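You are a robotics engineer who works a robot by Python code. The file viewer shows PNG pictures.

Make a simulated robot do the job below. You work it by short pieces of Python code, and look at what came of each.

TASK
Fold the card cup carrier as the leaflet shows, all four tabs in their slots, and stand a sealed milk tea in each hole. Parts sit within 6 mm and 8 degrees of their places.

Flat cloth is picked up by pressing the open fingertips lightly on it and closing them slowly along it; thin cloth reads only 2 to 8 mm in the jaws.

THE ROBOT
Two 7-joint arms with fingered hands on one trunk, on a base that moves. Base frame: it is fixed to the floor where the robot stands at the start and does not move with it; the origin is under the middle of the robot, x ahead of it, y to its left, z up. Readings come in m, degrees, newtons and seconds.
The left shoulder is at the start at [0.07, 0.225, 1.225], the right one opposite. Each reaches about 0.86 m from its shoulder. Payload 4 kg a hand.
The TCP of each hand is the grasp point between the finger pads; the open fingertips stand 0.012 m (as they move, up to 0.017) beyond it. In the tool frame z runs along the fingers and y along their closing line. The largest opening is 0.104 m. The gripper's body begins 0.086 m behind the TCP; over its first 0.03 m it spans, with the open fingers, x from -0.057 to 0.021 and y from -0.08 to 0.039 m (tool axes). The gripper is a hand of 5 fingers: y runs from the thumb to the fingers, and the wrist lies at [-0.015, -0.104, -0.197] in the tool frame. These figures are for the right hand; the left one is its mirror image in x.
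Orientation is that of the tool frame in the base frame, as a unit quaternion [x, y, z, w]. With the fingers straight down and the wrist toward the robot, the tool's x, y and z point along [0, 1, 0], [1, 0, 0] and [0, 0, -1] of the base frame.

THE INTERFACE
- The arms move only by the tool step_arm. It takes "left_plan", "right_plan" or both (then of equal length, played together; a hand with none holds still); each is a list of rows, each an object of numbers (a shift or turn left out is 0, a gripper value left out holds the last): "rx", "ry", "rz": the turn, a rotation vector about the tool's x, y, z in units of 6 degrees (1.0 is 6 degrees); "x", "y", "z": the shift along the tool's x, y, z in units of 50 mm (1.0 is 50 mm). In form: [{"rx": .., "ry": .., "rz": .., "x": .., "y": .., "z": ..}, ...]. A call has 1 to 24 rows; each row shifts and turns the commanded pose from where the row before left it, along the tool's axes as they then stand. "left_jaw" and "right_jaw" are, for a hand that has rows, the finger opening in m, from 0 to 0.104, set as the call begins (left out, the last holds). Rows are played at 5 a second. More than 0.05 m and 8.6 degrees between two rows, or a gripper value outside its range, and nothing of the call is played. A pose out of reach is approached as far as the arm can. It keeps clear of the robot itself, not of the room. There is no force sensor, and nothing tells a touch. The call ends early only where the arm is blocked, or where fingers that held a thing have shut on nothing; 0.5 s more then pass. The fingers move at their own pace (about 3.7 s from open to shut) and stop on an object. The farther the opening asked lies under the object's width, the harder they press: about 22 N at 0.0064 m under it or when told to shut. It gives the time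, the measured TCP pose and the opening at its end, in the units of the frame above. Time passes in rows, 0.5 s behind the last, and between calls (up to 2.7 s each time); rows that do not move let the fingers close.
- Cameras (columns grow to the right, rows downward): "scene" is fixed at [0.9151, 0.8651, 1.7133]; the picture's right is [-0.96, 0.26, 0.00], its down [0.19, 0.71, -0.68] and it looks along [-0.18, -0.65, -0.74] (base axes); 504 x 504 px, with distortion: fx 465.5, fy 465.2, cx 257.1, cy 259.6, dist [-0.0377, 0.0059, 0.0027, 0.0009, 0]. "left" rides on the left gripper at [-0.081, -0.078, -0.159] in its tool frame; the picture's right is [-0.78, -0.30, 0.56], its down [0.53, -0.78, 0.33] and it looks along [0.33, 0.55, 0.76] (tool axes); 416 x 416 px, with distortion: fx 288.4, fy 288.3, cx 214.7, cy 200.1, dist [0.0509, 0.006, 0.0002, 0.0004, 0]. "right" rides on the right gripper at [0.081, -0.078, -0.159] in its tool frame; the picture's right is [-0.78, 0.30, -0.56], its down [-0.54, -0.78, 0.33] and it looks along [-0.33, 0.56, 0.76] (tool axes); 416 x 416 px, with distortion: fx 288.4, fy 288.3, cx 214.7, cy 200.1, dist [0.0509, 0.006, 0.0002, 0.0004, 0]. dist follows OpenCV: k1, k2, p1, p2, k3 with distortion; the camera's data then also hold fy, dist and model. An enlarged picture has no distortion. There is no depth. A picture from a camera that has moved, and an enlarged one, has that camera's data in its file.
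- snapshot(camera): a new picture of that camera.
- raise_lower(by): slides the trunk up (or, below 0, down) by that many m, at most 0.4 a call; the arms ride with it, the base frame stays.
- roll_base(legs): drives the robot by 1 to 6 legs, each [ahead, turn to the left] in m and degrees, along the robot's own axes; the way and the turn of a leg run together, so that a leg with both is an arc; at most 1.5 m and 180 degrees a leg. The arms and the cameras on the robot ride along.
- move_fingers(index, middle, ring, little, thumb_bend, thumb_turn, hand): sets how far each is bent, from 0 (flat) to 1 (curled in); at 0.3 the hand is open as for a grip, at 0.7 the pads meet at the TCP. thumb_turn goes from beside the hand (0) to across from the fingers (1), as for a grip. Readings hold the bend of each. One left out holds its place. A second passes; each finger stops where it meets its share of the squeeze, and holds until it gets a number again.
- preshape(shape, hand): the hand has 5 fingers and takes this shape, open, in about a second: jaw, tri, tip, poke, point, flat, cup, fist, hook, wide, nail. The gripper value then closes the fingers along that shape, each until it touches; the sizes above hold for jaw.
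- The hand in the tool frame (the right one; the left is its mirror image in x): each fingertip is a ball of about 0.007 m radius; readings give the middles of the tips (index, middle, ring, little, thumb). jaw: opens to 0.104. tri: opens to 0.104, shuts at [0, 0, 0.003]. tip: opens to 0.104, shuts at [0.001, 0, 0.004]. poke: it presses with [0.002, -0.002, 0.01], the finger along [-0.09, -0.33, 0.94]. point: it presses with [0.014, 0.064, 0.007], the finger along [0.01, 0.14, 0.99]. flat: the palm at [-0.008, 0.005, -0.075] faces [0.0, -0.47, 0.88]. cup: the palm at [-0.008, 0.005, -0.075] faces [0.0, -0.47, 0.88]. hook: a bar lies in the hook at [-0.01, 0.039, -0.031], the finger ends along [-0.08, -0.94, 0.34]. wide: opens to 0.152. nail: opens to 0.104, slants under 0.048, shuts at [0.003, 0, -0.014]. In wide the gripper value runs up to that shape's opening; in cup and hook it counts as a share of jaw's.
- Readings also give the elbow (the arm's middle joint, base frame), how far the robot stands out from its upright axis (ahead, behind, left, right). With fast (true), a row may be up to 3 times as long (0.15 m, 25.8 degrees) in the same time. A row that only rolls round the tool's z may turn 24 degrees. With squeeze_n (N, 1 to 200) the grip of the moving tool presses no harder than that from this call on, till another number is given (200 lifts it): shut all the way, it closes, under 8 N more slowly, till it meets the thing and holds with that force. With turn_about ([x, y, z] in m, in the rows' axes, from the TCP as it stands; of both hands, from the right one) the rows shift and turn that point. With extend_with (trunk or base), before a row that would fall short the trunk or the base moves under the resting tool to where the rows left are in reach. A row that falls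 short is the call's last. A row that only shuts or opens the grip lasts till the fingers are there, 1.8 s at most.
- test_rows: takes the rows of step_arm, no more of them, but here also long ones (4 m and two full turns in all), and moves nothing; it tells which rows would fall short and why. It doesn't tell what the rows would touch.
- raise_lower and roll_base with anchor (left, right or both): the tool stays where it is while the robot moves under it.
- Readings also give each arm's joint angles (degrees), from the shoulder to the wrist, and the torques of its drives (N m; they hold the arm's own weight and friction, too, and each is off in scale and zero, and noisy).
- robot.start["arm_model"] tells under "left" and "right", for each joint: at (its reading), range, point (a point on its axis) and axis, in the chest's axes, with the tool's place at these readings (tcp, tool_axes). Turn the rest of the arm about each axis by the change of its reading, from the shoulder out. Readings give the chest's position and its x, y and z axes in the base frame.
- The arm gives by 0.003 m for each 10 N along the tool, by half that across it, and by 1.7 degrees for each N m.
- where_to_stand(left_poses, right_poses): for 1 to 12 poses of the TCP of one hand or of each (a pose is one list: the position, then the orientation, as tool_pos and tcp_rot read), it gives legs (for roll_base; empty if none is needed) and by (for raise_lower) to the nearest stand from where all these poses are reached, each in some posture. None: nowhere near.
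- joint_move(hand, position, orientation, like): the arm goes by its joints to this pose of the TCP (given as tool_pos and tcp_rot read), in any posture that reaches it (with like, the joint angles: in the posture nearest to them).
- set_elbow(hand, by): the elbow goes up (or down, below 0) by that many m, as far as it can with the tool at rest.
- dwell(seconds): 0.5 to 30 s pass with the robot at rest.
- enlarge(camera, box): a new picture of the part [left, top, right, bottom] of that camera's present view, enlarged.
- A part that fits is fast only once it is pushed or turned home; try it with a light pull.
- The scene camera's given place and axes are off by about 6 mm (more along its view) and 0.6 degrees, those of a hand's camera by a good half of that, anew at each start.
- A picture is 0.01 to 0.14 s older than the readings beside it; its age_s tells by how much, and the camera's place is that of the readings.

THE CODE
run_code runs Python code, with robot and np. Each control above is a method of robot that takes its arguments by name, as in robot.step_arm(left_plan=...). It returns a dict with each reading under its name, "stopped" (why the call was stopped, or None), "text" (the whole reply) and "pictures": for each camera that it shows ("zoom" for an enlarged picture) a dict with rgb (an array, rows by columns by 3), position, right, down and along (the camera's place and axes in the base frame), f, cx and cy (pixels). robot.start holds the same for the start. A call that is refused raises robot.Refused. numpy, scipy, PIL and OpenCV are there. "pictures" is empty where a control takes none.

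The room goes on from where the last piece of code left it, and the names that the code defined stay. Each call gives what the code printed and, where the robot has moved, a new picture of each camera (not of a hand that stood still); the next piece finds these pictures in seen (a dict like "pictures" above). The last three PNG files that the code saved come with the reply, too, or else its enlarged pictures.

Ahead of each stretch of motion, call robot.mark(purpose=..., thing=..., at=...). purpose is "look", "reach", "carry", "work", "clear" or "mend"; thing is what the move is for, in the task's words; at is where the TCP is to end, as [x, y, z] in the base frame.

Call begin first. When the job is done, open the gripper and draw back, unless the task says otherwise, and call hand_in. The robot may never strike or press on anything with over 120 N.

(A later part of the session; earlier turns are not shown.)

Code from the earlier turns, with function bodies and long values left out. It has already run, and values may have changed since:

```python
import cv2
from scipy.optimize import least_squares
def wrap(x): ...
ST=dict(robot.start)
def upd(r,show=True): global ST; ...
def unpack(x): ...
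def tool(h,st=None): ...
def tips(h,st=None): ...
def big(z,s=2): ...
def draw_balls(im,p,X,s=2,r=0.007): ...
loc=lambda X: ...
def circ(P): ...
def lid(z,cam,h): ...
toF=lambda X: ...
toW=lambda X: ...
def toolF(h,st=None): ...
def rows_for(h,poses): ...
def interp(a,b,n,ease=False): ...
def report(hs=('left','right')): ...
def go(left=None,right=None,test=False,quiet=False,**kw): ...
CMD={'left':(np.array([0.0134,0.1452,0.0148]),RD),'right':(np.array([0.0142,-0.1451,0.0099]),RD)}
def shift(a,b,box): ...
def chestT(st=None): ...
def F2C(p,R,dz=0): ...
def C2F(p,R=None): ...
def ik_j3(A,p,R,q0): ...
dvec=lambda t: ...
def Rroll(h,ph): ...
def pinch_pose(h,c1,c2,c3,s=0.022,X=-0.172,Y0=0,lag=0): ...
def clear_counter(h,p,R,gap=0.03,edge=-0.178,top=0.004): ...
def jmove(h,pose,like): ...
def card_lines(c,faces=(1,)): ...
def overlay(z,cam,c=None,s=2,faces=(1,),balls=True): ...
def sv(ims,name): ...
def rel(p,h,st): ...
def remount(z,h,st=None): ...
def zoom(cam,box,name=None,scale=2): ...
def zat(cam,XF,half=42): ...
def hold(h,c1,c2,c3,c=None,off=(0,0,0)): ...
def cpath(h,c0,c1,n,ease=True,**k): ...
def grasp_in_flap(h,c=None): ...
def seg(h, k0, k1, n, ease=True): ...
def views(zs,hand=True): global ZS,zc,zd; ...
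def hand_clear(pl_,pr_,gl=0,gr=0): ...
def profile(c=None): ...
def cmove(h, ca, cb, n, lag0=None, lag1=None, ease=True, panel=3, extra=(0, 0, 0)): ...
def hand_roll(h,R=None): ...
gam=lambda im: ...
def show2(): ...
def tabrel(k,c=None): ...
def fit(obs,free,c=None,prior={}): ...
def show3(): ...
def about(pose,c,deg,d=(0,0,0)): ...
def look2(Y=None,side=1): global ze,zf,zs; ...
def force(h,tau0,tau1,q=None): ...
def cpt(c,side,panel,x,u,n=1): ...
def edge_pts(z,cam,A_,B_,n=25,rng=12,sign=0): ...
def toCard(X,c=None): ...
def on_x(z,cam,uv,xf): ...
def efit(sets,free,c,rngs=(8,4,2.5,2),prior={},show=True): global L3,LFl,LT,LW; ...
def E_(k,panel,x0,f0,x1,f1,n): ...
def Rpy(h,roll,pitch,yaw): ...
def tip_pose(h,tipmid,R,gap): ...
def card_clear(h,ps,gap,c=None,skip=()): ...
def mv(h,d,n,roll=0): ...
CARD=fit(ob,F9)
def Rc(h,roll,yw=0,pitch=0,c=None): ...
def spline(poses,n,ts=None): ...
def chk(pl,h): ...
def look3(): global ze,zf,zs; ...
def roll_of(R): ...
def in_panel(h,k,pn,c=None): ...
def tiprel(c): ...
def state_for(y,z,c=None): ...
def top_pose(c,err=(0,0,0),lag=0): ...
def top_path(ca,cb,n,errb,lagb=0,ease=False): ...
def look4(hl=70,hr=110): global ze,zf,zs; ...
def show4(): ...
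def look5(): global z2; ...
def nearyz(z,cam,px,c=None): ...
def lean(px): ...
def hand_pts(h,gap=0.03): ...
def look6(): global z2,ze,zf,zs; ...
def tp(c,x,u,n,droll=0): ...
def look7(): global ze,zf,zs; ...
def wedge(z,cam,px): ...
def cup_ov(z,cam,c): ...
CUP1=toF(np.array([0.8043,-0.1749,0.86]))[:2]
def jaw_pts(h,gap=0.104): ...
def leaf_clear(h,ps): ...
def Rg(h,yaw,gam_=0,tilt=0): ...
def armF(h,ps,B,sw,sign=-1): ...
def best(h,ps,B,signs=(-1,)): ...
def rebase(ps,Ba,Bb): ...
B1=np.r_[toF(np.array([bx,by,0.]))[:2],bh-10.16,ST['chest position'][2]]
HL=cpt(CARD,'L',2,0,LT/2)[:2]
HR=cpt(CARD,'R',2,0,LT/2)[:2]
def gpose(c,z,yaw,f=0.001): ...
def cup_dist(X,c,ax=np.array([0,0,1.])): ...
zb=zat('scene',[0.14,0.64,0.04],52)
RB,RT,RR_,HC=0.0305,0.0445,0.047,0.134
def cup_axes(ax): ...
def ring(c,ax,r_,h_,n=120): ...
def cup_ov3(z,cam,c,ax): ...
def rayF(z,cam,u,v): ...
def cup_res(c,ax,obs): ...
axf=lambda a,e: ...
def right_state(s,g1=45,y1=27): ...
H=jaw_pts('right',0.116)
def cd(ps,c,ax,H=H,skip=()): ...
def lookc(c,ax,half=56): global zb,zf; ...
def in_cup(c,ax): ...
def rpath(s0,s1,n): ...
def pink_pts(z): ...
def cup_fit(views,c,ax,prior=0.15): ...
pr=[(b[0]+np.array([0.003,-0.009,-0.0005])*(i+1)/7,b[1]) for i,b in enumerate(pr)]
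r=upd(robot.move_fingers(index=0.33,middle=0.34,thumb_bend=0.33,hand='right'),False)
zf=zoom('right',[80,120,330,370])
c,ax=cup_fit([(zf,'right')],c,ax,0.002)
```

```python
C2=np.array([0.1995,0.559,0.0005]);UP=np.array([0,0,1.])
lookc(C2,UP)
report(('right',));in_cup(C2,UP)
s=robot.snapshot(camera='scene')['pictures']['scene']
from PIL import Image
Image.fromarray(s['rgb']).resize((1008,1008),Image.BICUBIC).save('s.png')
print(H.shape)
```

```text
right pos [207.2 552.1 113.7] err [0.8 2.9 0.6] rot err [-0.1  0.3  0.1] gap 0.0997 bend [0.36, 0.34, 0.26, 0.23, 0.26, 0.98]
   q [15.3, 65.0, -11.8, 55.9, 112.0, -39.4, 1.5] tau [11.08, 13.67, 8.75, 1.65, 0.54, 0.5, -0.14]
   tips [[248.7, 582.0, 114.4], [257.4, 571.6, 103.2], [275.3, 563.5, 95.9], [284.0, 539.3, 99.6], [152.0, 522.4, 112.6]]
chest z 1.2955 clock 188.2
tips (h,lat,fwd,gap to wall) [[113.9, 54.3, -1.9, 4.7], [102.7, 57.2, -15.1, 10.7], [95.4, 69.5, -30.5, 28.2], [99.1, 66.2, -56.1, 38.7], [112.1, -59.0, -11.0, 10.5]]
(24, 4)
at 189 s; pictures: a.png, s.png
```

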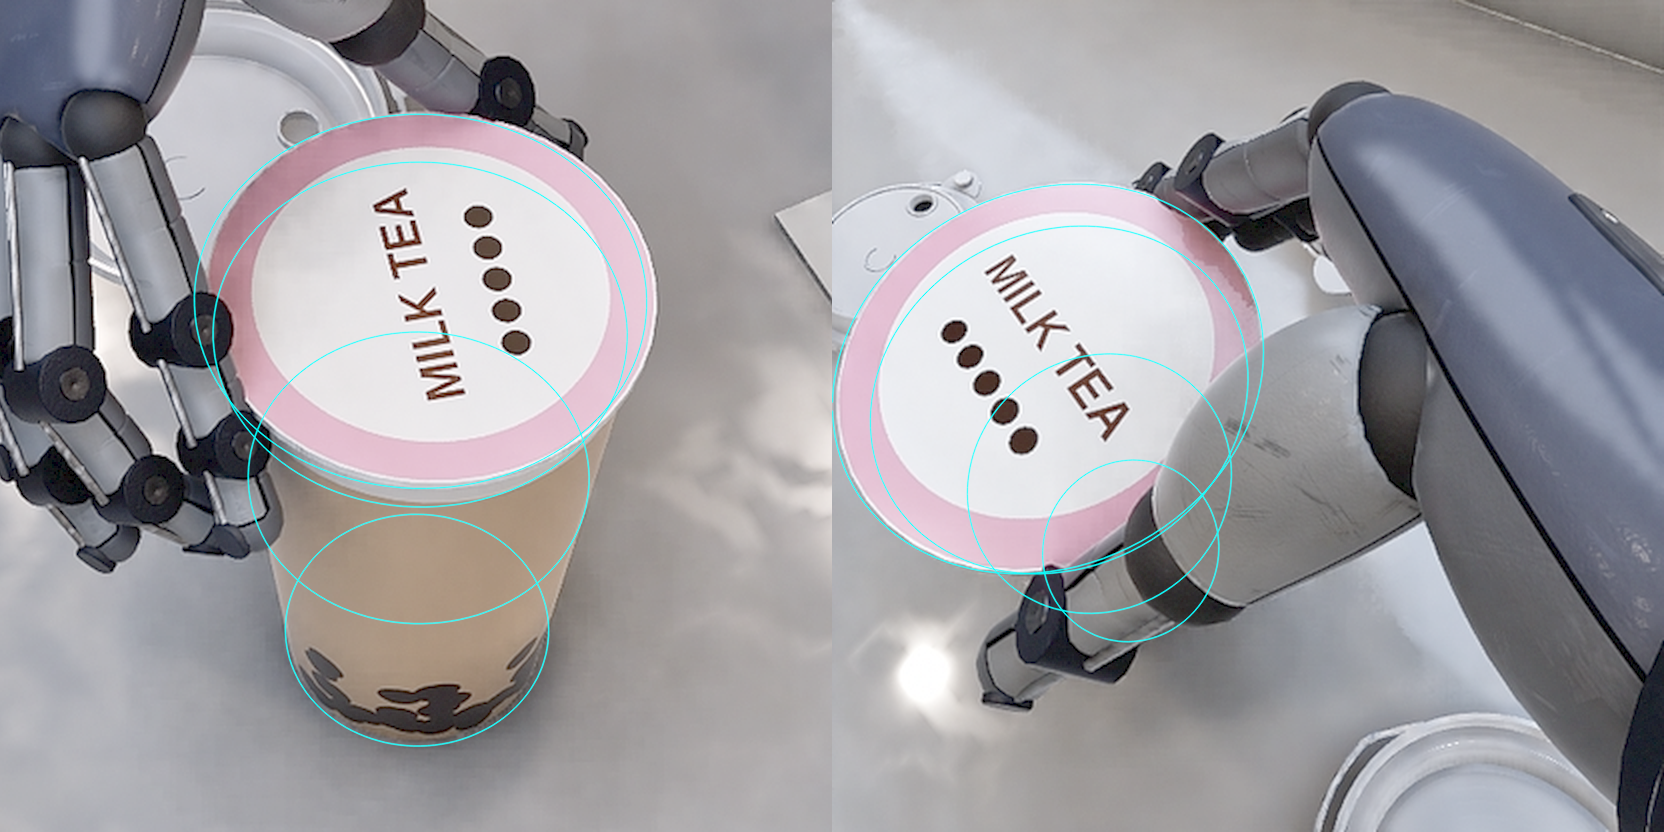

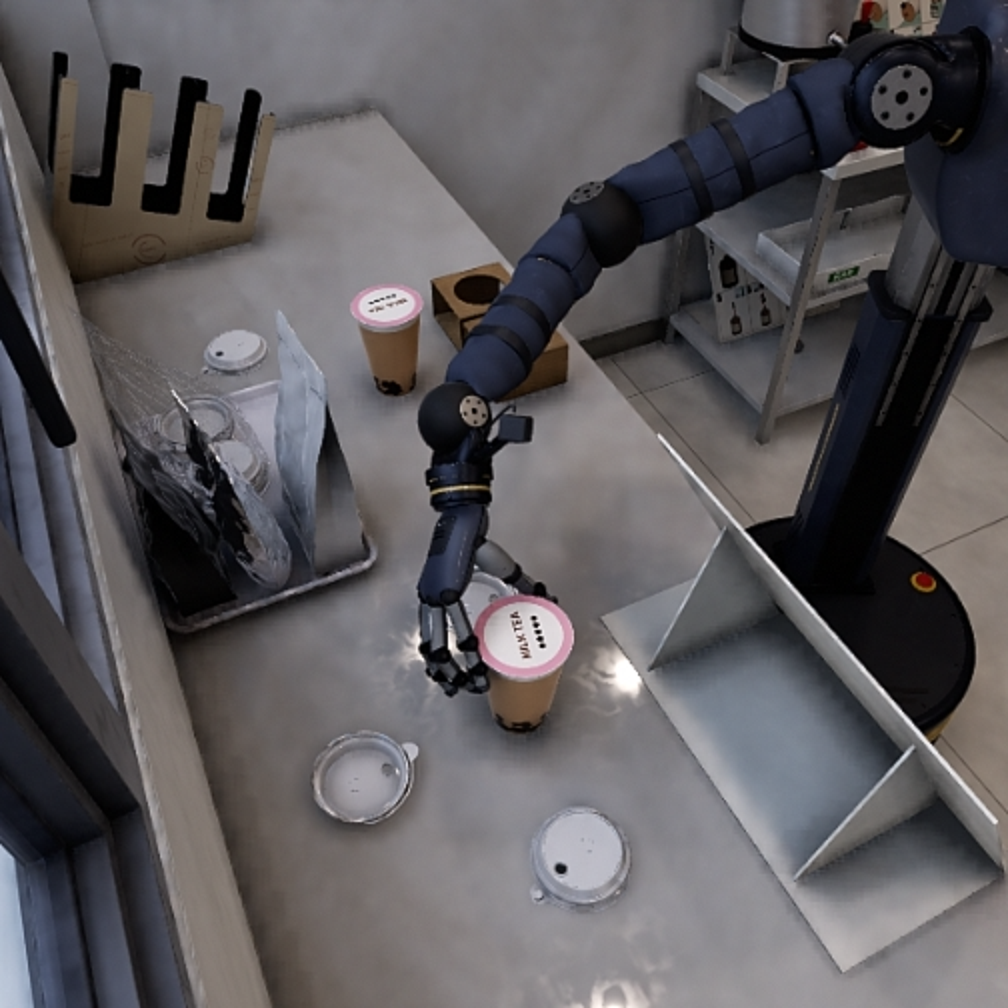

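```python
print(ST['right_fingertips'])
c2,a2=cup_fit([(zb,'scene'),(zf,'right')],C2,UP,0.002)
c2r,_=cup_fit([(zf,'right')],C2,UP,0.002)
def tips_in_cup(ps,c,T=None):
    T=np.array(ST['right_fingertips']) if T is None else T
    X=ps[0]+T@ps[1].T-c;y=ps[1][:,1].copy();y[2]=0;y/=np.linalg.norm(y);f=np.cross(UP,y);h=X[:,2]
    return (np.c_[h,X@y,X@f,np.hypot(X@y,X@f)-0.007-RB-(RT-RB)*h/0.131]*1000).round(1)
fw=np.array([np.cos(np.radians(117)),np.sin(np.radians(117)),0]);la=np.array([np.cos(np.radians(27)),np.sin(np.radians(27)),0])
pm=toolF('right')[0]
for g in(45,52,55):
    ps=(pm+0.009*fw+0.002*la+[0,0,0.002],Rg('right',27,g))
    print(g,tips_in_cup(ps,C2).tolist(),cd(ps,C2,UP,jaw_pts('right',0.1)),best('right',ps,B1))
print(RB,RT,HC,B1)
print((jaw_pts('right',0.1)*1000).round(0))
```

```text
[[0.0062, 0.0506, 0.0048], [-0.0111, 0.0536, 0.0034], [-0.0271, 0.0659, -0.0024], [-0.0425, 0.0626, -0.0231], [-0.0019, -0.0627, 0.0001]]
top [197.9 559.4 135.7] bottom [197.9 558.8   1.7] elev 89.7 az 91.7 med res 0.64 [184, 174]
top [200.  559.  134.4] bottom [200.  559.    0.4] elev 90.0 az -172.7 med res 0.29 [174]
45 [[116.2, 56.3, 7.1, 6.8], [104.9, 59.3, -6.1, 10.9], [97.7, 71.6, -21.6, 26.8], [101.5, 68.3, -47.1, 34.6], [113.8, -57.0, -2.0, 7.4]] (-2, 10) [(56, 60, 136, 58)]
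52 [[117.1, 56.3, 6.9, 6.7], [104.3, 59.3, -4.8, 10.9], [95.3, 71.6, -19.3, 26.5], [95.9, 68.3, -45.1, 34.1], [113.6, -57.0, -1.8, 7.4]] (-1, 10) [(51, 60, 148, 53)]
55 [[117.5, 56.3, 6.8, 6.7], [104.1, 59.3, -4.3, 10.8], [94.4, 71.6, -18.2, 26.3], [93.6, 68.3, -44.0, 33.7], [113.6, -57.0, -1.7, 7.4]] (-1, 10) [(49, 60, 153, 51)]
0.0305 0.0445 0.134 [-0.5922  0.3202 63.64    1.2938]
[[   9.   58.    4.    8.]
 [  -9.   58.    4.    8.]
 [   0.  -58.    3.    8.]
 [  12.   60.  -12.    9.]
 [  -9.   60.  -12.    9.]
 [  13.   52.  -36.   11.]
 [  -9.   52.  -36.   11.]
 [ -28.   58.   -3.   10.]
 [ -43.   55.  -20.   10.]
 [ -35.   46.  -40.   12.]
 [   0.  -58.  -15.   11.]
 [   2.  -52.  -45.   13.]
 [   4.  -40.  -80.   20.]
 [  10.   22.  -75.   14.]
 [ -15.   22.  -75.   16.]
 [ -44.   15.  -78.   14.]
 [   0.  -15. -100.   24.]
 [ -34.  -15. -100.   24.]
 [ -15.  -62. -141.   43.]
 [ -15. -104. -197.   55.]
 [  81.  -78. -165.   28.]
 [  35.  -76. -162.   12.]
 [  55.  -77. -163.   12.]
 [ -15.  -83. -169.   43.]]
at 189 s; pictures: none, as the robot has not moved
```

```python
C2=np.array([0.200,0.559,0.0005])
tgt=(CMD['right'][0]+0.009*fw+0.0015*la+[0,0,0.002],Rg('right',27,52))
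pl=interp(CMD['right'],tgt,3)
robot.mark(purpose='reach',thing='sealed milk tea',at=toW(tgt[0]).tolist())
r=go(right=pl,quiet=True,squeeze_n=16)
report(('right',));in_cup(C2,UP)
lookc(C2,UP)
c2r,_=cup_fit([(zf,'right')],C2,UP,0.002)
```

```text
right pos [203.6 560.7 115.8] err [-0.1  2.9  0.7] rot err [-0.3  0.3  0. ] gap 0.1018 bend [0.3, 0.34, 0.26, 0.23, 0.36, 0.98]
   q [16.1, 60.8, -7.4, 51.8, 116.7, -42.3, -4.1] tau [10.5, 13.85, 8.06, 2.42, 0.6, 0.34, -0.1]
   tips [[253.0, 592.9, 118.2], [253.2, 581.3, 104.6], [270.6, 574.1, 95.5], [279.4, 549.6, 96.2], [151.6, 533.2, 113.6]]
chest z 1.2955 clock 189.7
tips (h,lat,fwd,gap to wall) [[117.7, 62.6, 6.1, 12.8], [104.1, 57.5, -4.3, 9.0], [95.0, 69.8, -18.7, 24.6], [95.7, 66.5, -44.5, 32.3], [113.1, -54.8, -0.9, 5.3]]
top [200.9 562.1 135.7] bottom [200.9 562.1   1.7] elev 90.0 az -147.2 med res 0.29 [167]
at 190 s; pictures: scene, right, a.png
```

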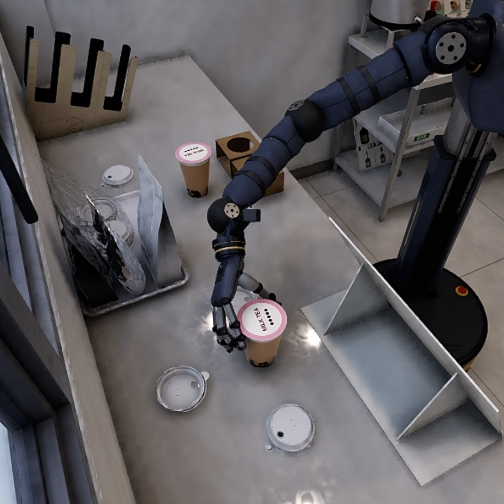

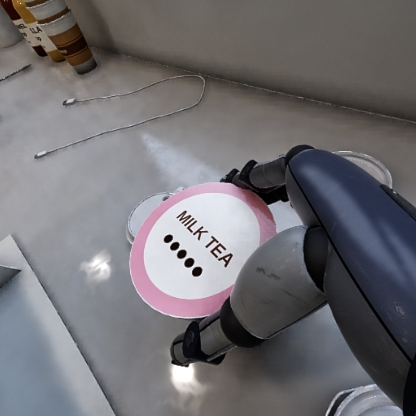

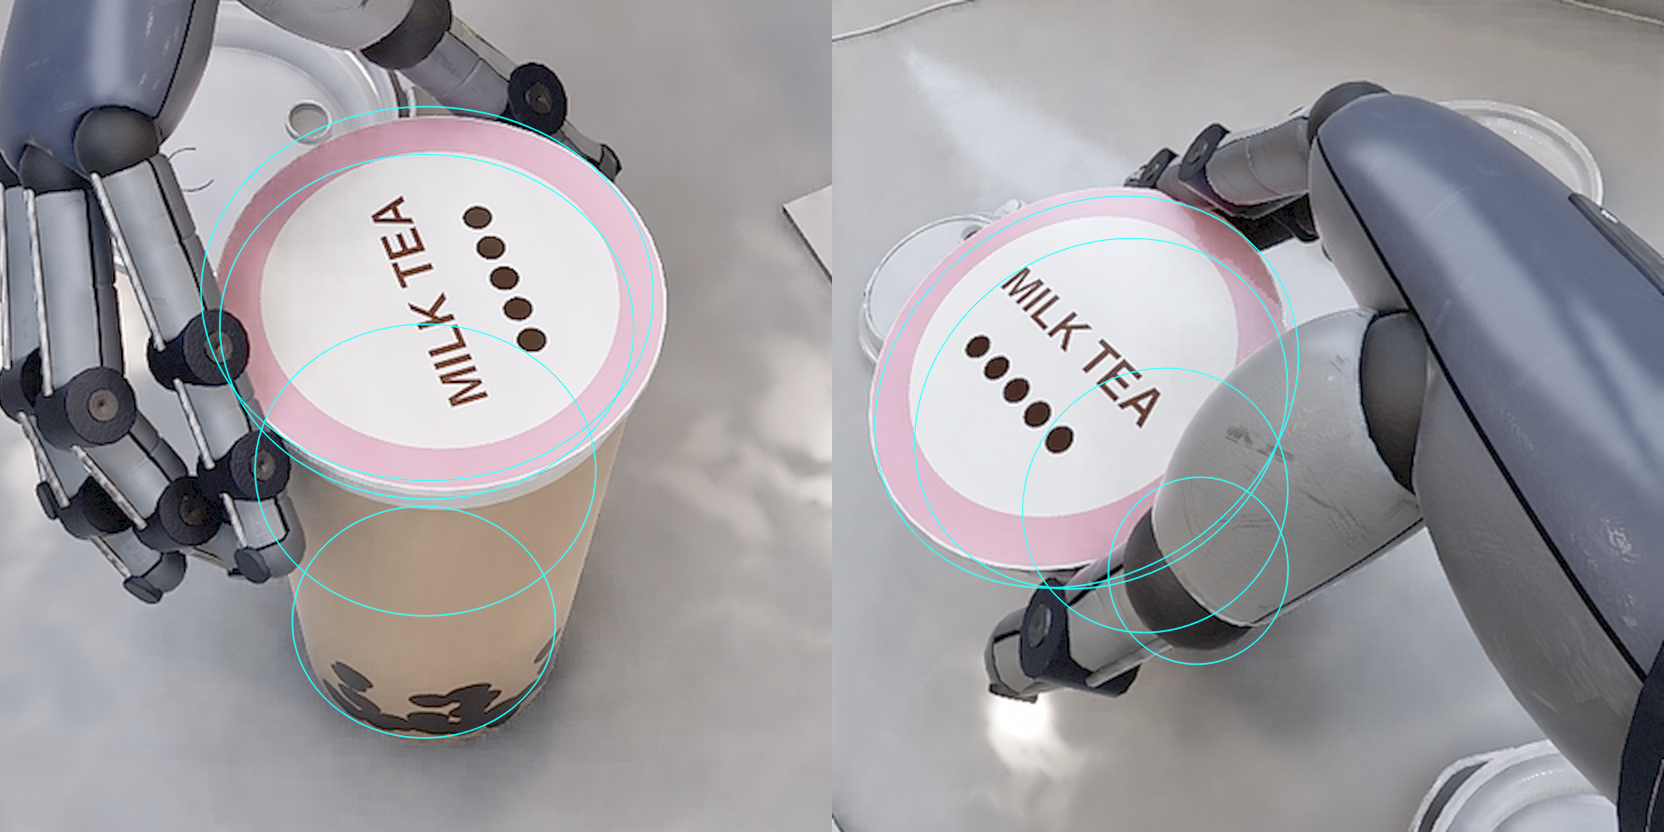

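```python
print(ST['right_fingertips'])
cc,aa=cup_fit([(zb,'scene'),(zf,'right')],C2,UP,0.15)
cc,aa=cup_fit([(zf,'right')],C2,UP,0.15)
z1=zoom('right',[150,270,270,390]);z2=zoom('right',[200,140,310,250])
sv([gam(z1['rgb']),gam(z2['rgb'])],'a.png')
print(ST['text'])
```

```text
[[0.006, 0.0586, 0.0031], [-0.0111, 0.0536, 0.0034], [-0.0271, 0.0659, -0.0024], [-0.0425, 0.0626, -0.0231], [-0.0025, -0.0588, 0.0009]]
top [199.4 562.8 135.8] bottom [201.9 560.9   1.8] elev 88.6 az 143.5 med res 0.57 [177, 167]
top [200.9 562.2 135.6] bottom [201.3 562.2   1.6] elev 89.8 az -172.1 med res 0.29 [167]
clock: 189.7
left_tool_pos: [0.0222, 0.5227, 1.0272]
left_tcp_rot: [0.417, 0.814, 0.373, 0.159]
left_finger_gap: 0.0416
left_shape: tri
left_bend: [0.55, 0.55, 0.95, 0.96, 0.53, 1.0]
left_fingertips: [[-0.009, 0.0272, 0.0033], [0.0079, 0.0271, 0.0039], [0.0251, -0.0071, -0.0544], [0.0359, -0.0081, -0.0617], [-0.0001, -0.0279, 0.003]]
left_joint angles: [18.3, 65.7, -51.5, 122.4, 120.6, 15.5, -68.3]
left_joint torques: [7.56, 5.75, 6.56, 5.81, -0.21, 0.59, 0.05]
left_elbow: [-0.4294, 0.2697, 1.1563]
right_tool_pos: [0.778, 0.3817, 0.9753]
right_tcp_rot: [0.401, 0.805, 0.192, -0.393]
right_finger_gap: 0.1018
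right_shape: fingers
right_bend: [0.3, 0.34, 0.26, 0.23, 0.36, 0.98]
right_fingertips: [[0.006, 0.0586, 0.0031], [-0.0111, 0.0536, 0.0034], [-0.0271, 0.0659, -0.0024], [-0.0425, 0.0626, -0.0231], [-0.0025, -0.0588, 0.0009]]
right_joint angles: [16.1, 60.8, -7.4, 51.8, 116.7, -42.3, -4.1]
right_joint torques: [10.5, 13.85, 8.06, 2.42, 0.6, 0.34, -0.1]
right_elbow: [0.5649, -0.0092, 1.1473]
right joints allow a turn about the tool's z of: [90.0, -30.0]
trunk travel left (down, up): [-0.789, 0.151]
robot x, y, heading: [0.0371, 0.0045, 73.8]
stands out: [0.634, 0.27, 0.596, 0.734]
chest position: [0.0355, 0.0017, 1.2955]
chest axes: [[0.2773, 0.9608, -0.0003], [-0.9608, 0.2773, 0.0003], [0.0004, 0.0002, 1.0]]
at 190 s; pictures: a.png
```

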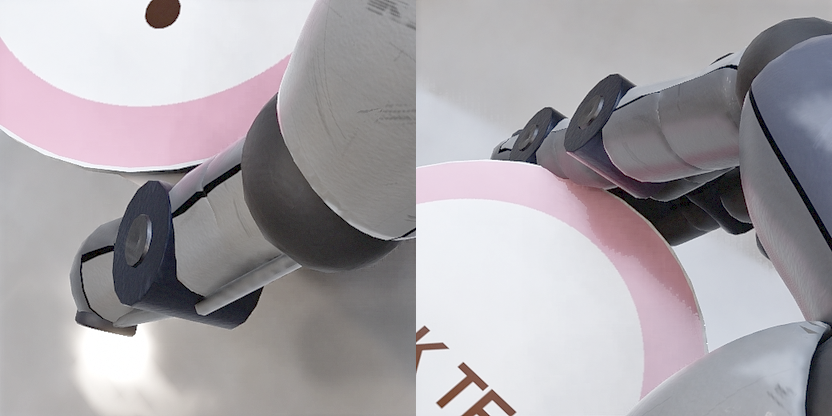

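```python
def triF(L):
    A=np.zeros((3,3));b=np.zeros(3)
    for O,D in L:
        D=D/np.linalg.norm(D);M=np.eye(3)-np.outer(D,D);A+=M;b+=M@O
    X=np.linalg.solve(A,b);return X,[np.linalg.norm(np.cross(X-O,D/np.linalg.norm(D))) for O,D in L]
p,R=toolF('right');Cn=np.array([0.2009,0.5621,0.0005])
print(zb['rgb'].shape,z1['rgb'].shape,zf['rgb'].shape)
for nm,(u,v),(z,a,b) in (('iDIP',(267,465),(z2,114,145)),('iPIP',(222,347),(z2,179,107)),('tIP',(540,103),(z1,140,237))):
    X,e=triF([rayF(zb,'scene',u+88,v+88),rayF(z,'right',2*a,2*b)])
    d=X-Cn
    print(nm,((X-p)@R*1000).round(1),'err',np.round(np.array(e)*1000,1),'h %.1f radial %.1f'%(d[2]*1000,np.hypot(*d[:2])*1000))
za=zat('scene',np.array([0.240,0.575,0.125]),24);zc=zat('scene',np.array([0.16,0.525,0.125]),24)
sv([gam(za['rgb']),gam(zc['rgb'])],'a.png')
```

```text
(504, 504, 3) (416, 416, 3) (416, 416, 3)
iDIP [ 13.3  50.  -11.3] err [1.4 1.4] h 132.4 radial 52.0
iPIP [ 16.6  42.6 -36.2] err [1.9 1.9] h 150.4 radial 49.2
tIP [  7.4 -56.5 -19. ] err [1.2 1.2] h 133.2 radial 56.1
at 190 s; pictures: a.png
```

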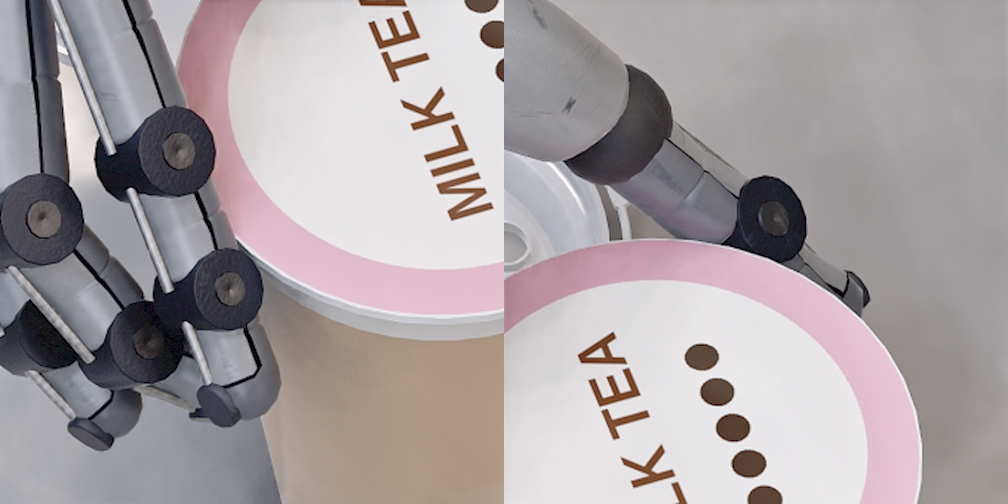

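```python
for nm,(u,v),(z,a,b) in (('iMCP',(118,143),(zf,(1347-832)/2,112/2)),('tMCP',(440,38),(z1,315,185)),('mPIP',(98,403),(None,0,0))):
    if z is None: continue
    X,e=triF([rayF(zb,'scene',u+88,v+88),rayF(z,'right',2*a,2*b)])
    print(nm,((X-p)@R*1000).round(1),'err',np.round(np.array(e)*1000,1))
def chain(P,rad,n=8):
    o=[]
    for a,b,ra,rb in zip(P,P[1:],rad,rad[1:]):
        for t in np.linspace(0,1,n): o.append(np.r_[np.array(a)*(1-t)+np.array(b)*t,ra*(1-t)+rb*t])
    return np.array(o)/1000
def idx(b):
    d=b-.3;return chain([(6,58.6-130*d,3.1+28*d),(6.8,51.5-88*d,-11.5+18*d),(9,44-58*d,-36+12*d),(11,29,-76)],[7,7,7.8,9.5])
def thb(b):
    d=b-.3;return chain([(0,-60+130*d,2+25*d),(0,-57+100*d,-19+20*d),(1,-50+62*d,-46+12*d),(3,-36,-88)],[7.3,8,11.5,17])
def rimwall(ps,C,c=np.zeros(3)):
    X=ps[0]+C[:,:3]@ps[1].T-c;rr=np.hypot(X[:,0],X[:,1]);h=X[:,2]
    rim=np.hypot(np.maximum(rr-0.047,0),np.maximum(np.abs(h-0.1325)-0.0015,0))-C[:,3]
    wall=np.where(h<0.131,(rr-RB-(RT-RB)*h/0.131)*0.994-C[:,3],9)
    return rim.min(),wall.min(),X[wall.argmin()]
print('now',[np.round(np.array(rimwall((p,R),f,Cn)[:2])*1000,1) for f in(idx(.3),thb(.31))])
for g in(55,60,65,70,75):
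  for h in(0.098,0.102,0.106,0.110):
    for f in(-0.012,-0.006):
        ps=(np.array([0,f,h]),Rg('right',0,g));o=[]
        for F_ in(idx,thb):
            for b in np.arange(.2,.6,.002):
                a=rimwall(ps,F_(b))
                if a[1]<=0:break
            o.append((round(b,3),round(a[0]*1000,1),(a[2][1:]*1000).round().tolist()))
        lo=[(ps[0]+ps[1]@np.array(t))[2]*1000+3-7 for t in((-.011,.05,.004),(-.027,.05,0.002),(-.043,.078,-.031))]
        print(g,h,f,o,np.round(lo))
```

```text
iMCP [ 13.9  29.  -79.5] err [0.8 0.8]
tMCP [  1.9 -48.4 -45.6] err [3.8 3.8]
now [array([-1.9,  1.7]), array([1.1, 4. ])]
55 0.098 -0.012 [(np.float64(0.358), np.float64(1.1), [-19.0, 112.0]), (np.float64(0.398), np.float64(7.5), [-8.0, 95.0])] [83. 71. 77.]
55 0.098 -0.006 [(np.float64(0.322), np.float64(-1.3), [-22.0, 119.0]), (np.float64(0.392), np.float64(4.1), [-5.0, 97.0])] [83. 71. 77.]
55 0.102 -0.012 [(np.float64(0.352), np.float64(-0.4), [-22.0, 118.0]), (np.float64(0.396), np.float64(5.7), [-8.0, 99.0])] [87. 75. 81.]
55 0.102 -0.006 [(np.float64(0.316), np.float64(-2.1), [-25.0, 125.0]), (np.float64(0.388), np.float64(2.5), [-8.0, 103.0])] [87. 75. 81.]
55 0.106 -0.012 [(np.float64(0.348), np.float64(-1.6), [-22.0, 122.0]), (np.float64(0.392), np.float64(4.1), [-8.0, 104.0])] [91. 79. 85.]
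55 0.106 -0.006 [(np.float64(0.308), np.float64(-2.4), [-25.0, 129.0]), (np.float64(0.386), np.float64(1.1), [-8.0, 107.0])] [91. 79. 85.]
55 0.11 -0.012 [(np.float64(0.342), np.float64(-2.2), [-22.0, 126.0]), (np.float64(0.388), np.float64(2.8), [-9.0, 108.0])] [95. 83. 89.]
55 0.11 -0.006 [(np.float64(0.306), np.float64(-2.7), [-20.0, 129.0]), (np.float64(0.382), np.float64(0.0), [-8.0, 111.0])] [95. 83. 89.]
60 0.098 -0.012 [(np.float64(0.364), np.float64(3.5), [-18.0, 109.0]), (np.float64(0.398), np.float64(10.2), [-8.0, 96.0])] [82. 70. 72.]
60 0.098 -0.006 [(np.float64(0.334), np.float64(0.8), [-21.0, 115.0]), (np.float64(0.392), np.float64(7.0), [-5.0, 97.0])] [82. 70. 72.]
60 0.102 -0.012 [(np.float64(0.36), np.float64(1.5), [-18.0, 113.0]), (np.float64(0.394), np.float64(8.1), [-8.0, 100.0])] [86. 74. 76.]
60 0.102 -0.006 [(np.float64(0.328), np.float64(-0.6), [-21.0, 119.0]), (np.float64(0.388), np.float64(5.0), [-5.0, 101.0])] [86. 74. 76.]
60 0.106 -0.012 [(np.float64(0.354), np.float64(-0.2), [-18.0, 117.0]), (np.float64(0.392), np.float64(6.1), [-8.0, 104.0])] [90. 78. 80.]
60 0.106 -0.006 [(np.float64(0.324), np.float64(-1.9), [-21.0, 124.0]), (np.float64(0.386), np.float64(3.1), [-5.0, 105.0])] [90. 78. 80.]
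60 0.11 -0.012 [(np.float64(0.348), np.float64(-1.4), [-21.0, 123.0]), (np.float64(0.388), np.float64(4.4), [-8.0, 108.0])] [94. 82. 84.]
60 0.11 -0.006 [(np.float64(0.318), np.float64(-2.5), [-21.0, 128.0]), (np.float64(0.382), np.float64(1.6), [-5.0, 110.0])] [94. 82. 84.]
65 0.098 -0.012 [(np.float64(0.368), np.float64(6.1), [-17.0, 107.0]), (np.float64(0.398), np.float64(13.1), [-8.0, 96.0])] [82. 69. 68.]
65 0.098 -0.006 [(np.float64(0.344), np.float64(3.4), [-19.0, 112.0]), (np.float64(0.392), np.float64(10.0), [-5.0, 97.0])] [82. 69. 68.]
65 0.102 -0.012 [(np.float64(0.364), np.float64(3.7), [-19.0, 113.0]), (np.float64(0.394), np.float64(10.6), [-8.0, 100.0])] [86. 73. 72.]
65 0.102 -0.006 [(np.float64(0.338), np.float64(1.4), [-19.0, 116.0]), (np.float64(0.388), np.float64(7.7), [-5.0, 102.0])] [86. 73. 72.]
65 0.106 -0.012 [(np.float64(0.358), np.float64(1.5), [-19.0, 117.0]), (np.float64(0.392), np.float64(8.3), [-8.0, 104.0])] [90. 77. 76.]
65 0.106 -0.006 [(np.float64(0.332), np.float64(-0.4), [-19.0, 120.0]), (np.float64(0.386), np.float64(5.4), [-5.0, 106.0])] [90. 77. 76.]
65 0.11 -0.012 [(np.float64(0.354), np.float64(-0.3), [-19.0, 121.0]), (np.float64(0.388), np.float64(6.2), [-8.0, 108.0])] [94. 81. 80.]
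65 0.11 -0.006 [(np.float64(0.326), np.float64(-1.7), [-19.0, 124.0]), (np.float64(0.382), np.float64(3.4), [-5.0, 110.0])] [94. 81. 80.]
70 0.098 -0.012 [(np.float64(0.372), np.float64(8.8), [-15.0, 106.0]), (np.float64(0.398), np.float64(15.9), [-8.0, 96.0])] [82. 68. 64.]
70 0.098 -0.006 [(np.float64(0.35), np.float64(6.4), [-17.0, 110.0]), (np.float64(0.392), np.float64(13.2), [-5.0, 98.0])] [82. 68. 64.]
70 0.102 -0.012 [(np.float64(0.368), np.float64(6.0), [-15.0, 110.0]), (np.float64(0.394), np.float64(13.2), [-8.0, 101.0])] [86. 72. 68.]
70 0.102 -0.006 [(np.float64(0.344), np.float64(3.9), [-17.0, 114.0]), (np.float64(0.388), np.float64(10.5), [-5.0, 102.0])] [86. 72. 68.]
70 0.106 -0.012 [(np.float64(0.362), np.float64(3.4), [-17.0, 115.0]), (np.float64(0.39), np.float64(10.6), [-8.0, 105.0])] [90. 76. 72.]
70 0.106 -0.006 [(np.float64(0.34), np.float64(1.4), [-17.0, 118.0]), (np.float64(0.386), np.float64(7.8), [-5.0, 106.0])] [90. 76. 72.]
70 0.11 -0.012 [(np.float64(0.358), np.float64(1.1), [-18.0, 119.0]), (np.float64(0.388), np.float64(8.0), [-8.0, 109.0])] [94. 80. 76.]
70 0.11 -0.006 [(np.float64(0.334), np.float64(-0.6), [-17.0, 122.0]), (np.float64(0.382), np.float64(5.4), [-5.0, 110.0])] [94. 80. 76.]
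75 0.098 -0.012 [(np.float64(0.374), np.float64(11.6), [-14.0, 105.0]), (np.float64(0.396), np.float64(18.8), [-8.0, 97.0])] [82. 67. 60.]
75 0.098 -0.006 [(np.float64(0.354), np.float64(9.6), [-14.0, 107.0]), (np.float64(0.392), np.float64(16.3), [-5.0, 98.0])] [82. 67. 60.]
75 0.102 -0.012 [(np.float64(0.37), np.float64(8.4), [-16.0, 110.0]), (np.float64(0.394), np.float64(15.7), [-8.0, 101.0])] [86. 71. 64.]
75 0.102 -0.006 [(np.float64(0.35), np.float64(6.5), [-14.0, 111.0]), (np.float64(0.388), np.float64(13.3), [-5.0, 102.0])] [86. 71. 64.]
75 0.106 -0.012 [(np.float64(0.366), np.float64(5.5), [-16.0, 114.0]), (np.float64(0.39), np.float64(12.8), [-8.0, 105.0])] [90. 75. 68.]
75 0.106 -0.006 [(np.float64(0.344), np.float64(3.6), [-15.0, 115.0]), (np.float64(0.386), np.float64(10.4), [-5.0, 106.0])] [90. 75. 68.]
75 0.11 -0.012 [(np.float64(0.362), np.float64(2.7), [-16.0, 118.0]), (np.float64(0.386), np.float64(10.0), [-8.0, 109.0])] [94. 79. 72.]
75 0.11 -0.006 [(np.float64(0.34), np.float64(1.0), [-18.0, 121.0]), (np.float64(0.382), np.float64(7.6), [-5.0, 110.0])] [94. 79. 72.]
at 190 s; pictures: none, as the robot has not moved
```

```python
for nm,c,yaws in(('cup2',Cn[:2],(27,15)),('HL',HL,(0,-10,-20,-30,-40)),('HR',HR,(0,-10,-20,-30,-40)),('cup1',CUP1,(-10,-20,-30,-40))):
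    for g in(60,65,70):
        print(nm,g,[(y,best('right',(np.r_[np.array(c)[:2],0.106],Rg('right',y,g)),B1)) for y in yaws])
print(CARD,HL,HR,CUP1)
```

```text
cup2 60 [(27, [(44, 45, 153, 46)]), (15, [(61, 45, 142, 63)])]
cup2 65 [(27, [(39, 45, 157, 41)]), (15, [(58, 45, 150, 60)])]
cup2 70 [(27, [(34, 45, 157, 36)]), (15, [(55, 30, 148, 57)])]
HL 60 [(0, [(25, 45, 502, 78)]), (-10, [(28, 30, 451, 86)]), (-20, [(23, 30, 444, 94)]), (-30, [(17, 30, 436, 102)]), (-40, [(12, 30, 430, 109)])]
HL 65 [(0, [(26, 45, 498, 74)]), (-10, [(28, 30, 449, 83)]), (-20, [(23, 30, 442, 91)]), (-30, [(17, 30, 434, 99)]), (-40, [(12, 30, 427, 106)])]
HL 70 [(0, [(26, 45, 494, 70)]), (-10, [(27, 45, 494, 79)]), (-20, [(23, 30, 439, 87)]), (-30, [(17, 30, 432, 95)]), (-40, [(12, 30, 424, 103)])]
HR 60 [(0, [(16, 45, 521, 36)]), (-10, [(21, 30, 497, 52)]), (-20, [(29, 30, 487, 64)]), (-30, [(29, 30, 476, 75)]), (-40, [(25, 30, 463, 84)])]
HR 65 [(0, [(14, 45, 516, 25)]), (-10, [(19, 45, 522, 46)]), (-20, [(28, 30, 487, 60)]), (-30, [(29, 30, 475, 71)]), (-40, [(25, 30, 461, 81)])]
HR 70 [(0, []), (-10, [(19, 45, 518, 39)]), (-20, [(27, 30, 487, 55)]), (-30, [(29, 30, 473, 67)]), (-40, [(25, 30, 459, 78)])]
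cup1 60 [(-10, [(31, 30, 446, 43)]), (-20, [(33, 30, 443, 58)]), (-30, [(36, 30, 438, 71)]), (-40, [(38, 30, 431, 80)])]
cup1 65 [(-10, [(30, 30, 444, 36)]), (-20, [(33, 30, 442, 54)]), (-30, [(36, 30, 436, 67)]), (-40, [(38, 30, 429, 78)])]
cup1 70 [(-10, [(25, 45, 456, 27)]), (-20, [(34, 30, 440, 49)]), (-30, [(36, 30, 434, 64)]), (-40, [(38, 30, 427, 75)])]
{'X': -0.034, 'Y': -0.005, 'Z': 0.0007, 'yaw': 0.9, 'rx': 0, 'ry': 0, 'L1': 91.56582761026937, 'L2': 88.73812485729808, 'L3': 90.08648149475131, 'R1': 90.3, 'R2': 89.65130923816068, 'R3': 90.1891599171098, 'gL': -1.6, 'gR': 0.3} [-0.0349  0.0535] [-0.033  -0.0656] [0.1313 0.0082]
at 190 s; pictures: none, as the robot has not moved
```

```python
def gp(c,yaw,h=0.1045,f=-0.010,g=65,l=0.0):
    a=np.radians(yaw);return (np.array([c[0]-f*np.sin(a)+l*np.cos(a),c[1]+f*np.cos(a)+l*np.sin(a),h]),Rg('right',yaw,g))
G2=gp(Cn,27,0.105)
for ps in [toolF('right')]+interp(toolF('right'),G2,4):
    print([np.round(np.array(rimwall(ps,f,Cn)[:2])*1000,1) for f in(idx(.2),thb(.22))],round(leaf_clear('right',ps),3))
robot.mark(purpose='reach',thing='sealed milk tea',at=toW(G2[0]).tolist())
r=upd(robot.move_fingers(index=.2,middle=.28,ring=.26,little=.14,thumb_bend=.22,thumb_turn=1,hand='right'),False)
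report(('right',));print(ST['right_fingertips']);in_cup(Cn,UP)
lookc(Cn,UP);cc,aa=cup_fit([(zf,'right')],Cn,UP,0.002)
```

```text
[array([ 5.4, 10. ]), array([ 8.3, 12.2])] 0.121
[array([5.2, 9.3]), array([ 9.7, 13.1])] 0.125
[array([5.8, 8.6]), array([11.7, 14.2])] 0.125
[array([7.1, 9.5]), array([14.3, 16.7])] 0.125
[array([ 9.1, 11.3]), array([17.6, 19.2])] 0.125
right pos [203.4 560.5 116. ] err [-0.2  2.7  0.9] rot err [-0.2  0.   0.2] gap 0.1227 bend [0.2, 0.28, 0.26, 0.13, 0.21, 0.97]
   q [16.1, 60.9, -7.4, 51.9, 116.7, -42.2, -4.1] tau [10.57, 13.87, 8.49, 1.91, 0.62, 0.49, -0.15]
   tips [[266.0, 595.7, 123.9], [260.9, 584.3, 105.4], [271.4, 573.7, 95.6], [287.1, 545.8, 93.9], [144.8, 529.4, 117.3]]
chest z 1.2942 clock 190.9
[[0.0079, 0.0717, -0.0029], [-0.0114, 0.062, 0.0024], [-0.0279, 0.0665, -0.0027], [-0.049, 0.0677, -0.0268], [0.0004, -0.0664, -0.0014]]
tips (h,lat,fwd,gap to wall) [[123.4, 73.3, 0.1, 22.6], [104.9, 63.5, -7.7, 15.3], [95.1, 68.0, -21.9, 23.8], [93.4, 69.2, -53.9, 40.2], [116.8, -64.8, -3.4, 14.9]]
top [201.3 562.1 135.6] bottom [201.3 562.1   1.6] elev 90.0 az -91.2 med res 0.32 [162]
at 191 s; pictures: scene, right, a.png
```

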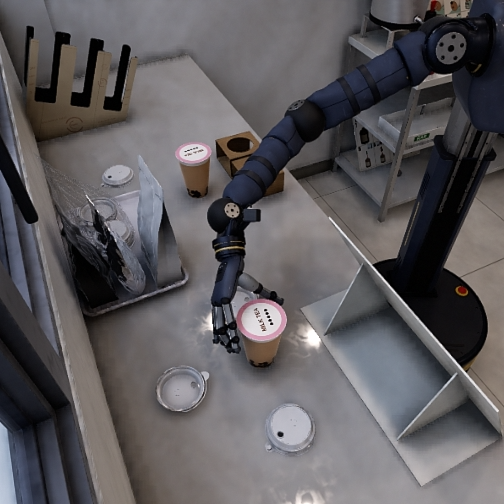

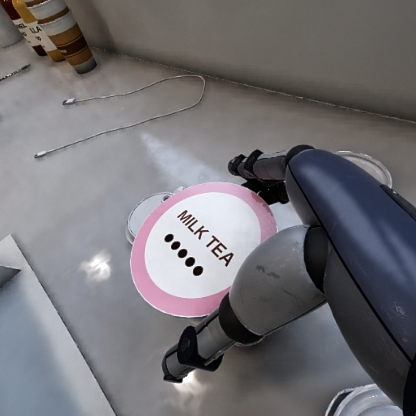

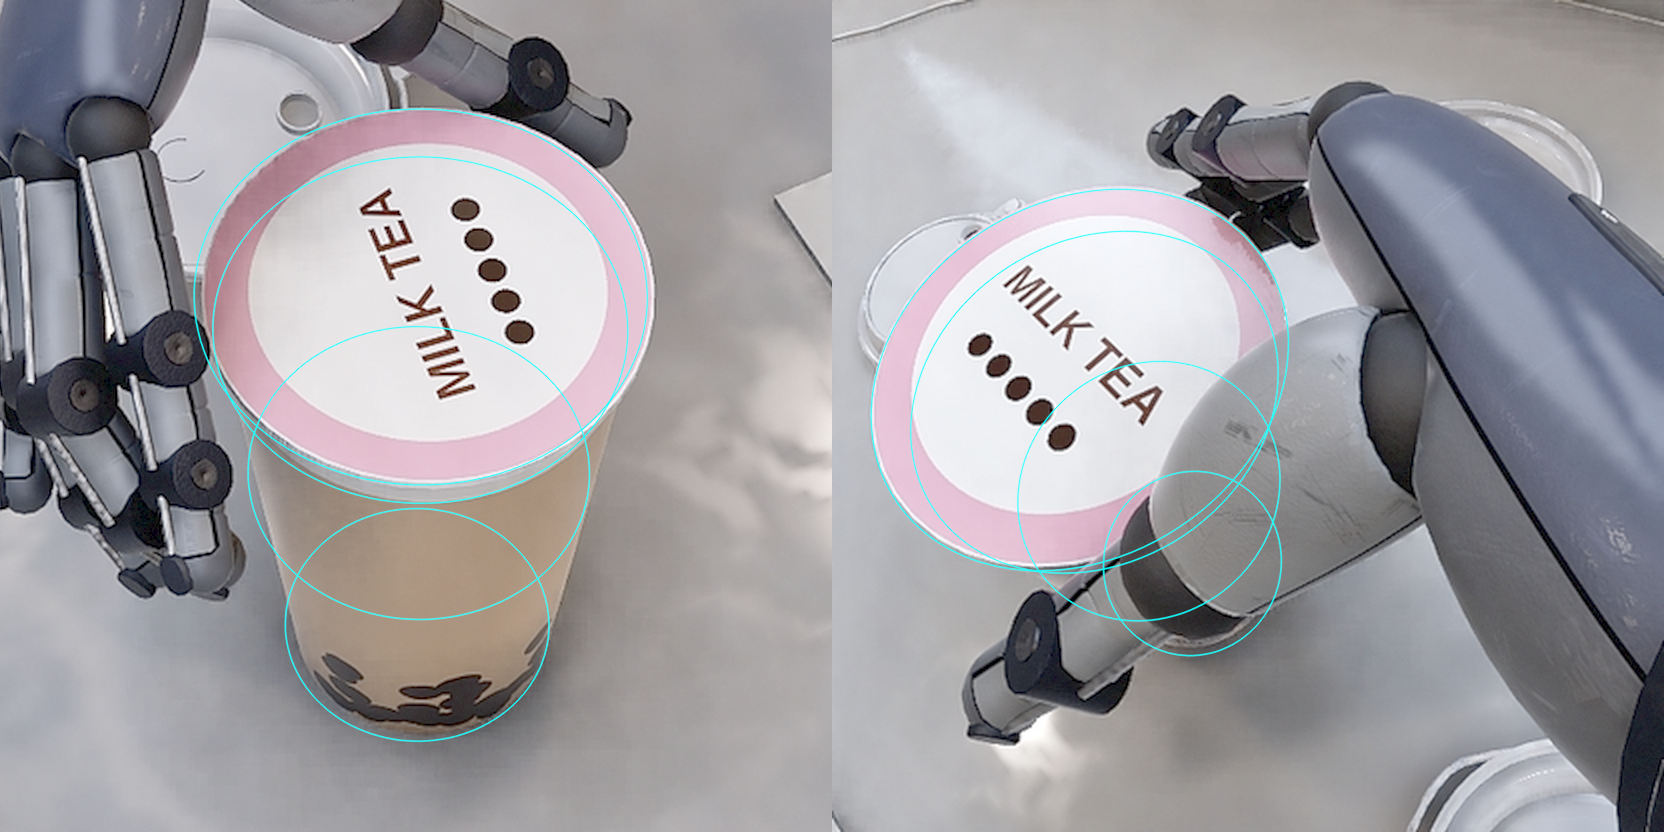

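```python
Cn=np.array([0.201,0.562,0.0005])
G2=gp(Cn,27,0.1055);tgt=(G2[0]-[0,0.002,0.0008],G2[1])
pl=interp(CMD['right'],tgt,4,True);chk(pl,'right')
r=go(right=pl,quiet=True)
report(('right',));in_cup(Cn,UP)
lookc(Cn,UP);cc,aa=cup_fit([(zf,'right')],Cn,UP,0.002)
```

```text
right max step mm 0.0037 deg 3.9
right pos [205.4 553.3 104.7] err [-0.1  2.2 -0. ] rot err [-0.   0.1  0.1] gap 0.124 bend [0.19, 0.28, 0.26, 0.12, 0.2, 0.97]
   q [20.2, 53.5, 0.7, 37.5, 125.2, -52.9, -17.2] tau [11.03, 13.25, 6.68, 3.17, 0.94, 0.15, -0.12]
   tips [[270.5, 585.8, 112.0], [262.7, 580.6, 93.1], [271.0, 570.9, 80.4], [287.3, 543.5, 72.1], [146.8, 522.1, 105.8]]
chest z 1.2942 clock 192.2
tips (h,lat,fwd,gap to wall) [[111.5, 72.8, -10.5, 24.1], [92.6, 63.4, -11.5, 17.1], [79.9, 66.4, -24.0, 24.6], [71.6, 68.4, -55.7, 43.1], [105.3, -66.4, -10.9, 18.6]]
top [202.2 562.1 134.6] bottom [202.2 562.1   0.6] elev 90.0 az -99.1 med res 0.34 [151]
at 192 s; pictures: scene, right, a.png
```

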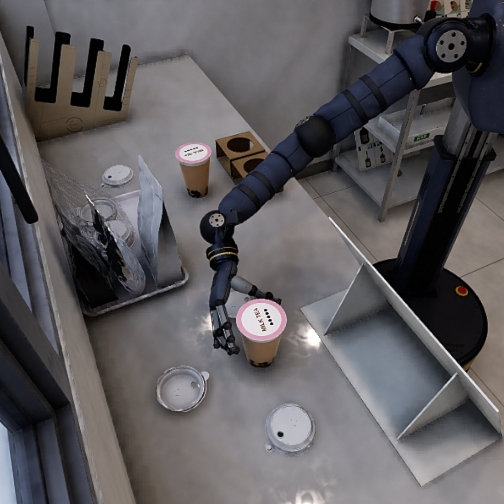

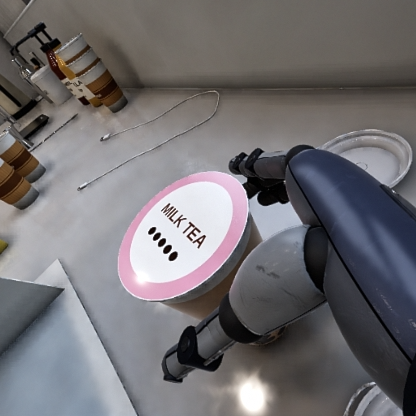

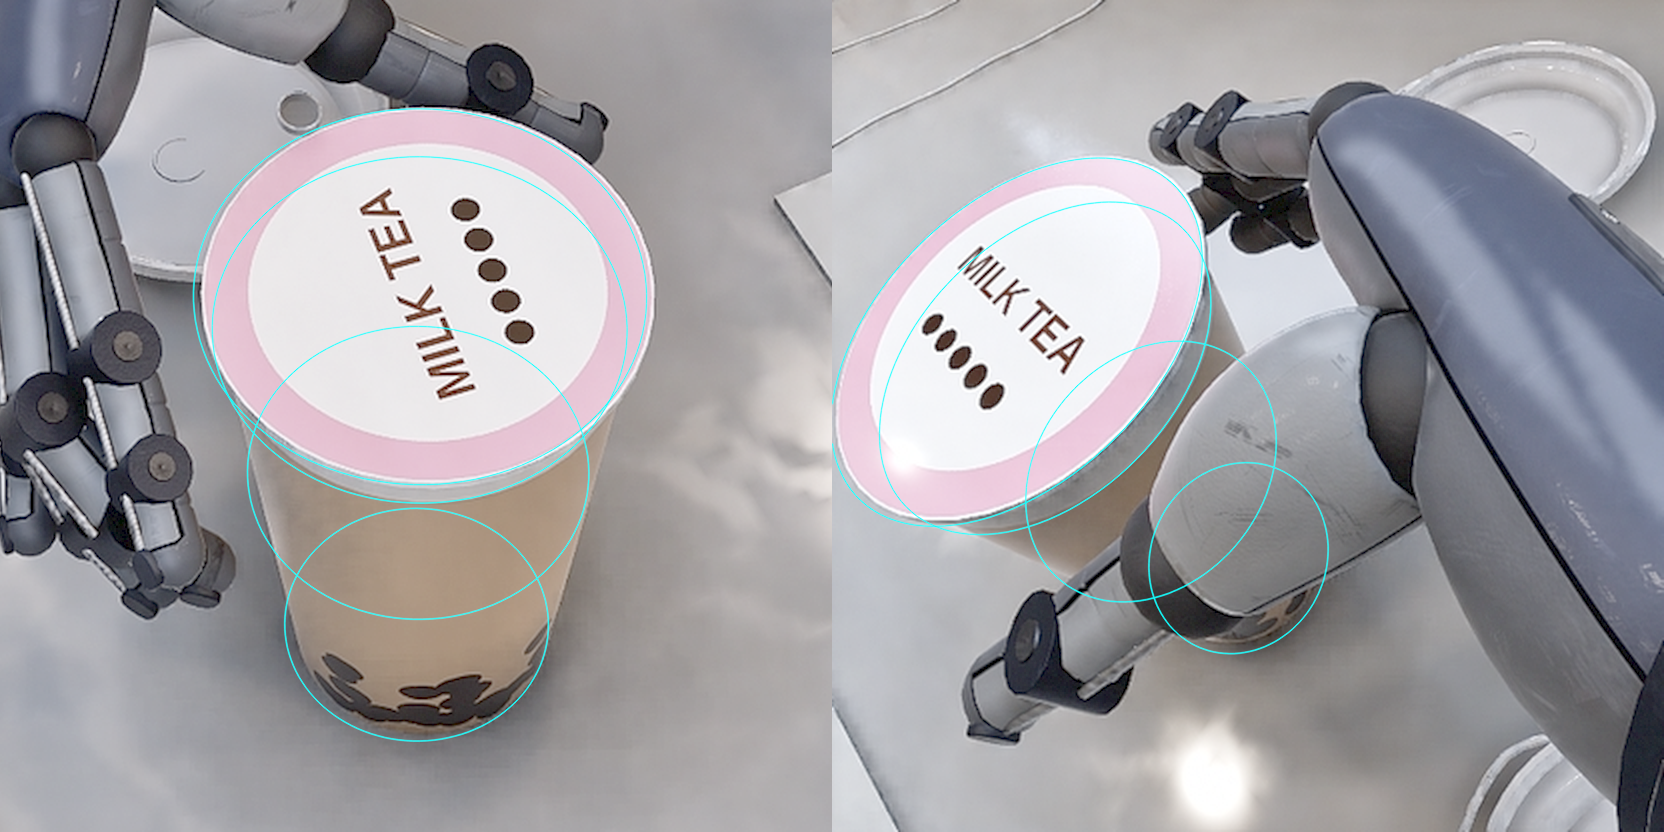

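```python
r=upd(robot.move_fingers(index=.45,middle=.48,ring=.51,thumb_bend=.48,thumb_turn=1,hand='right'),False)
report(('right',));print(ST['right_fingertips']);in_cup(Cn,UP)
lookc(Cn,UP);cc,aa=cup_fit([(zf,'right')],Cn,UP,0.15);cc,aa=cup_fit([(zb,'scene'),(zf,'right')],Cn,UP,0.15)
```

```text
right pos [205.5 553.4 104.6] err [-0.   2.3 -0.1] rot err [-0.1  0.   0.1] gap 0.0905 bend [0.31, 0.44, 0.45, 0.12, 0.41, 0.99]
   q [20.2, 53.5, 0.7, 37.5, 125.2, -52.9, -17.3] tau [10.39, 13.02, 6.42, 3.02, 0.96, -0.23, -0.07]
   tips [[253.7, 584.9, 109.3], [242.0, 570.8, 92.0], [243.9, 562.7, 77.9], [287.4, 543.6, 72.2], [162.2, 533.3, 101.1]]
chest z 1.2942 clock 193.4
[[0.0069, 0.0572, 0.0035], [-0.0118, 0.0404, 0.0043], [-0.028, 0.0385, 0.003], [-0.0488, 0.0685, -0.028], [-0.0024, -0.0477, 0.0032]]
tips (h,lat,fwd,gap to wall) [[108.8, 57.3, -3.6, 8.3], [91.5, 40.5, -10.8, -5.4], [77.4, 38.6, -18.9, -2.8], [71.7, 68.6, -55.8, 43.2], [100.6, -47.6, -7.9, 0.0]]
top [198.8 562.1 133.4] bottom [199.  563.8  -0.6] elev 89.3 az -97.5 med res 0.26 [153]
top [196.5 560.9 135. ] bottom [198.7 559.8   1. ] elev 88.9 az 153.0 med res 0.43 [175, 153]
at 193 s; pictures: scene, right, a.png
```

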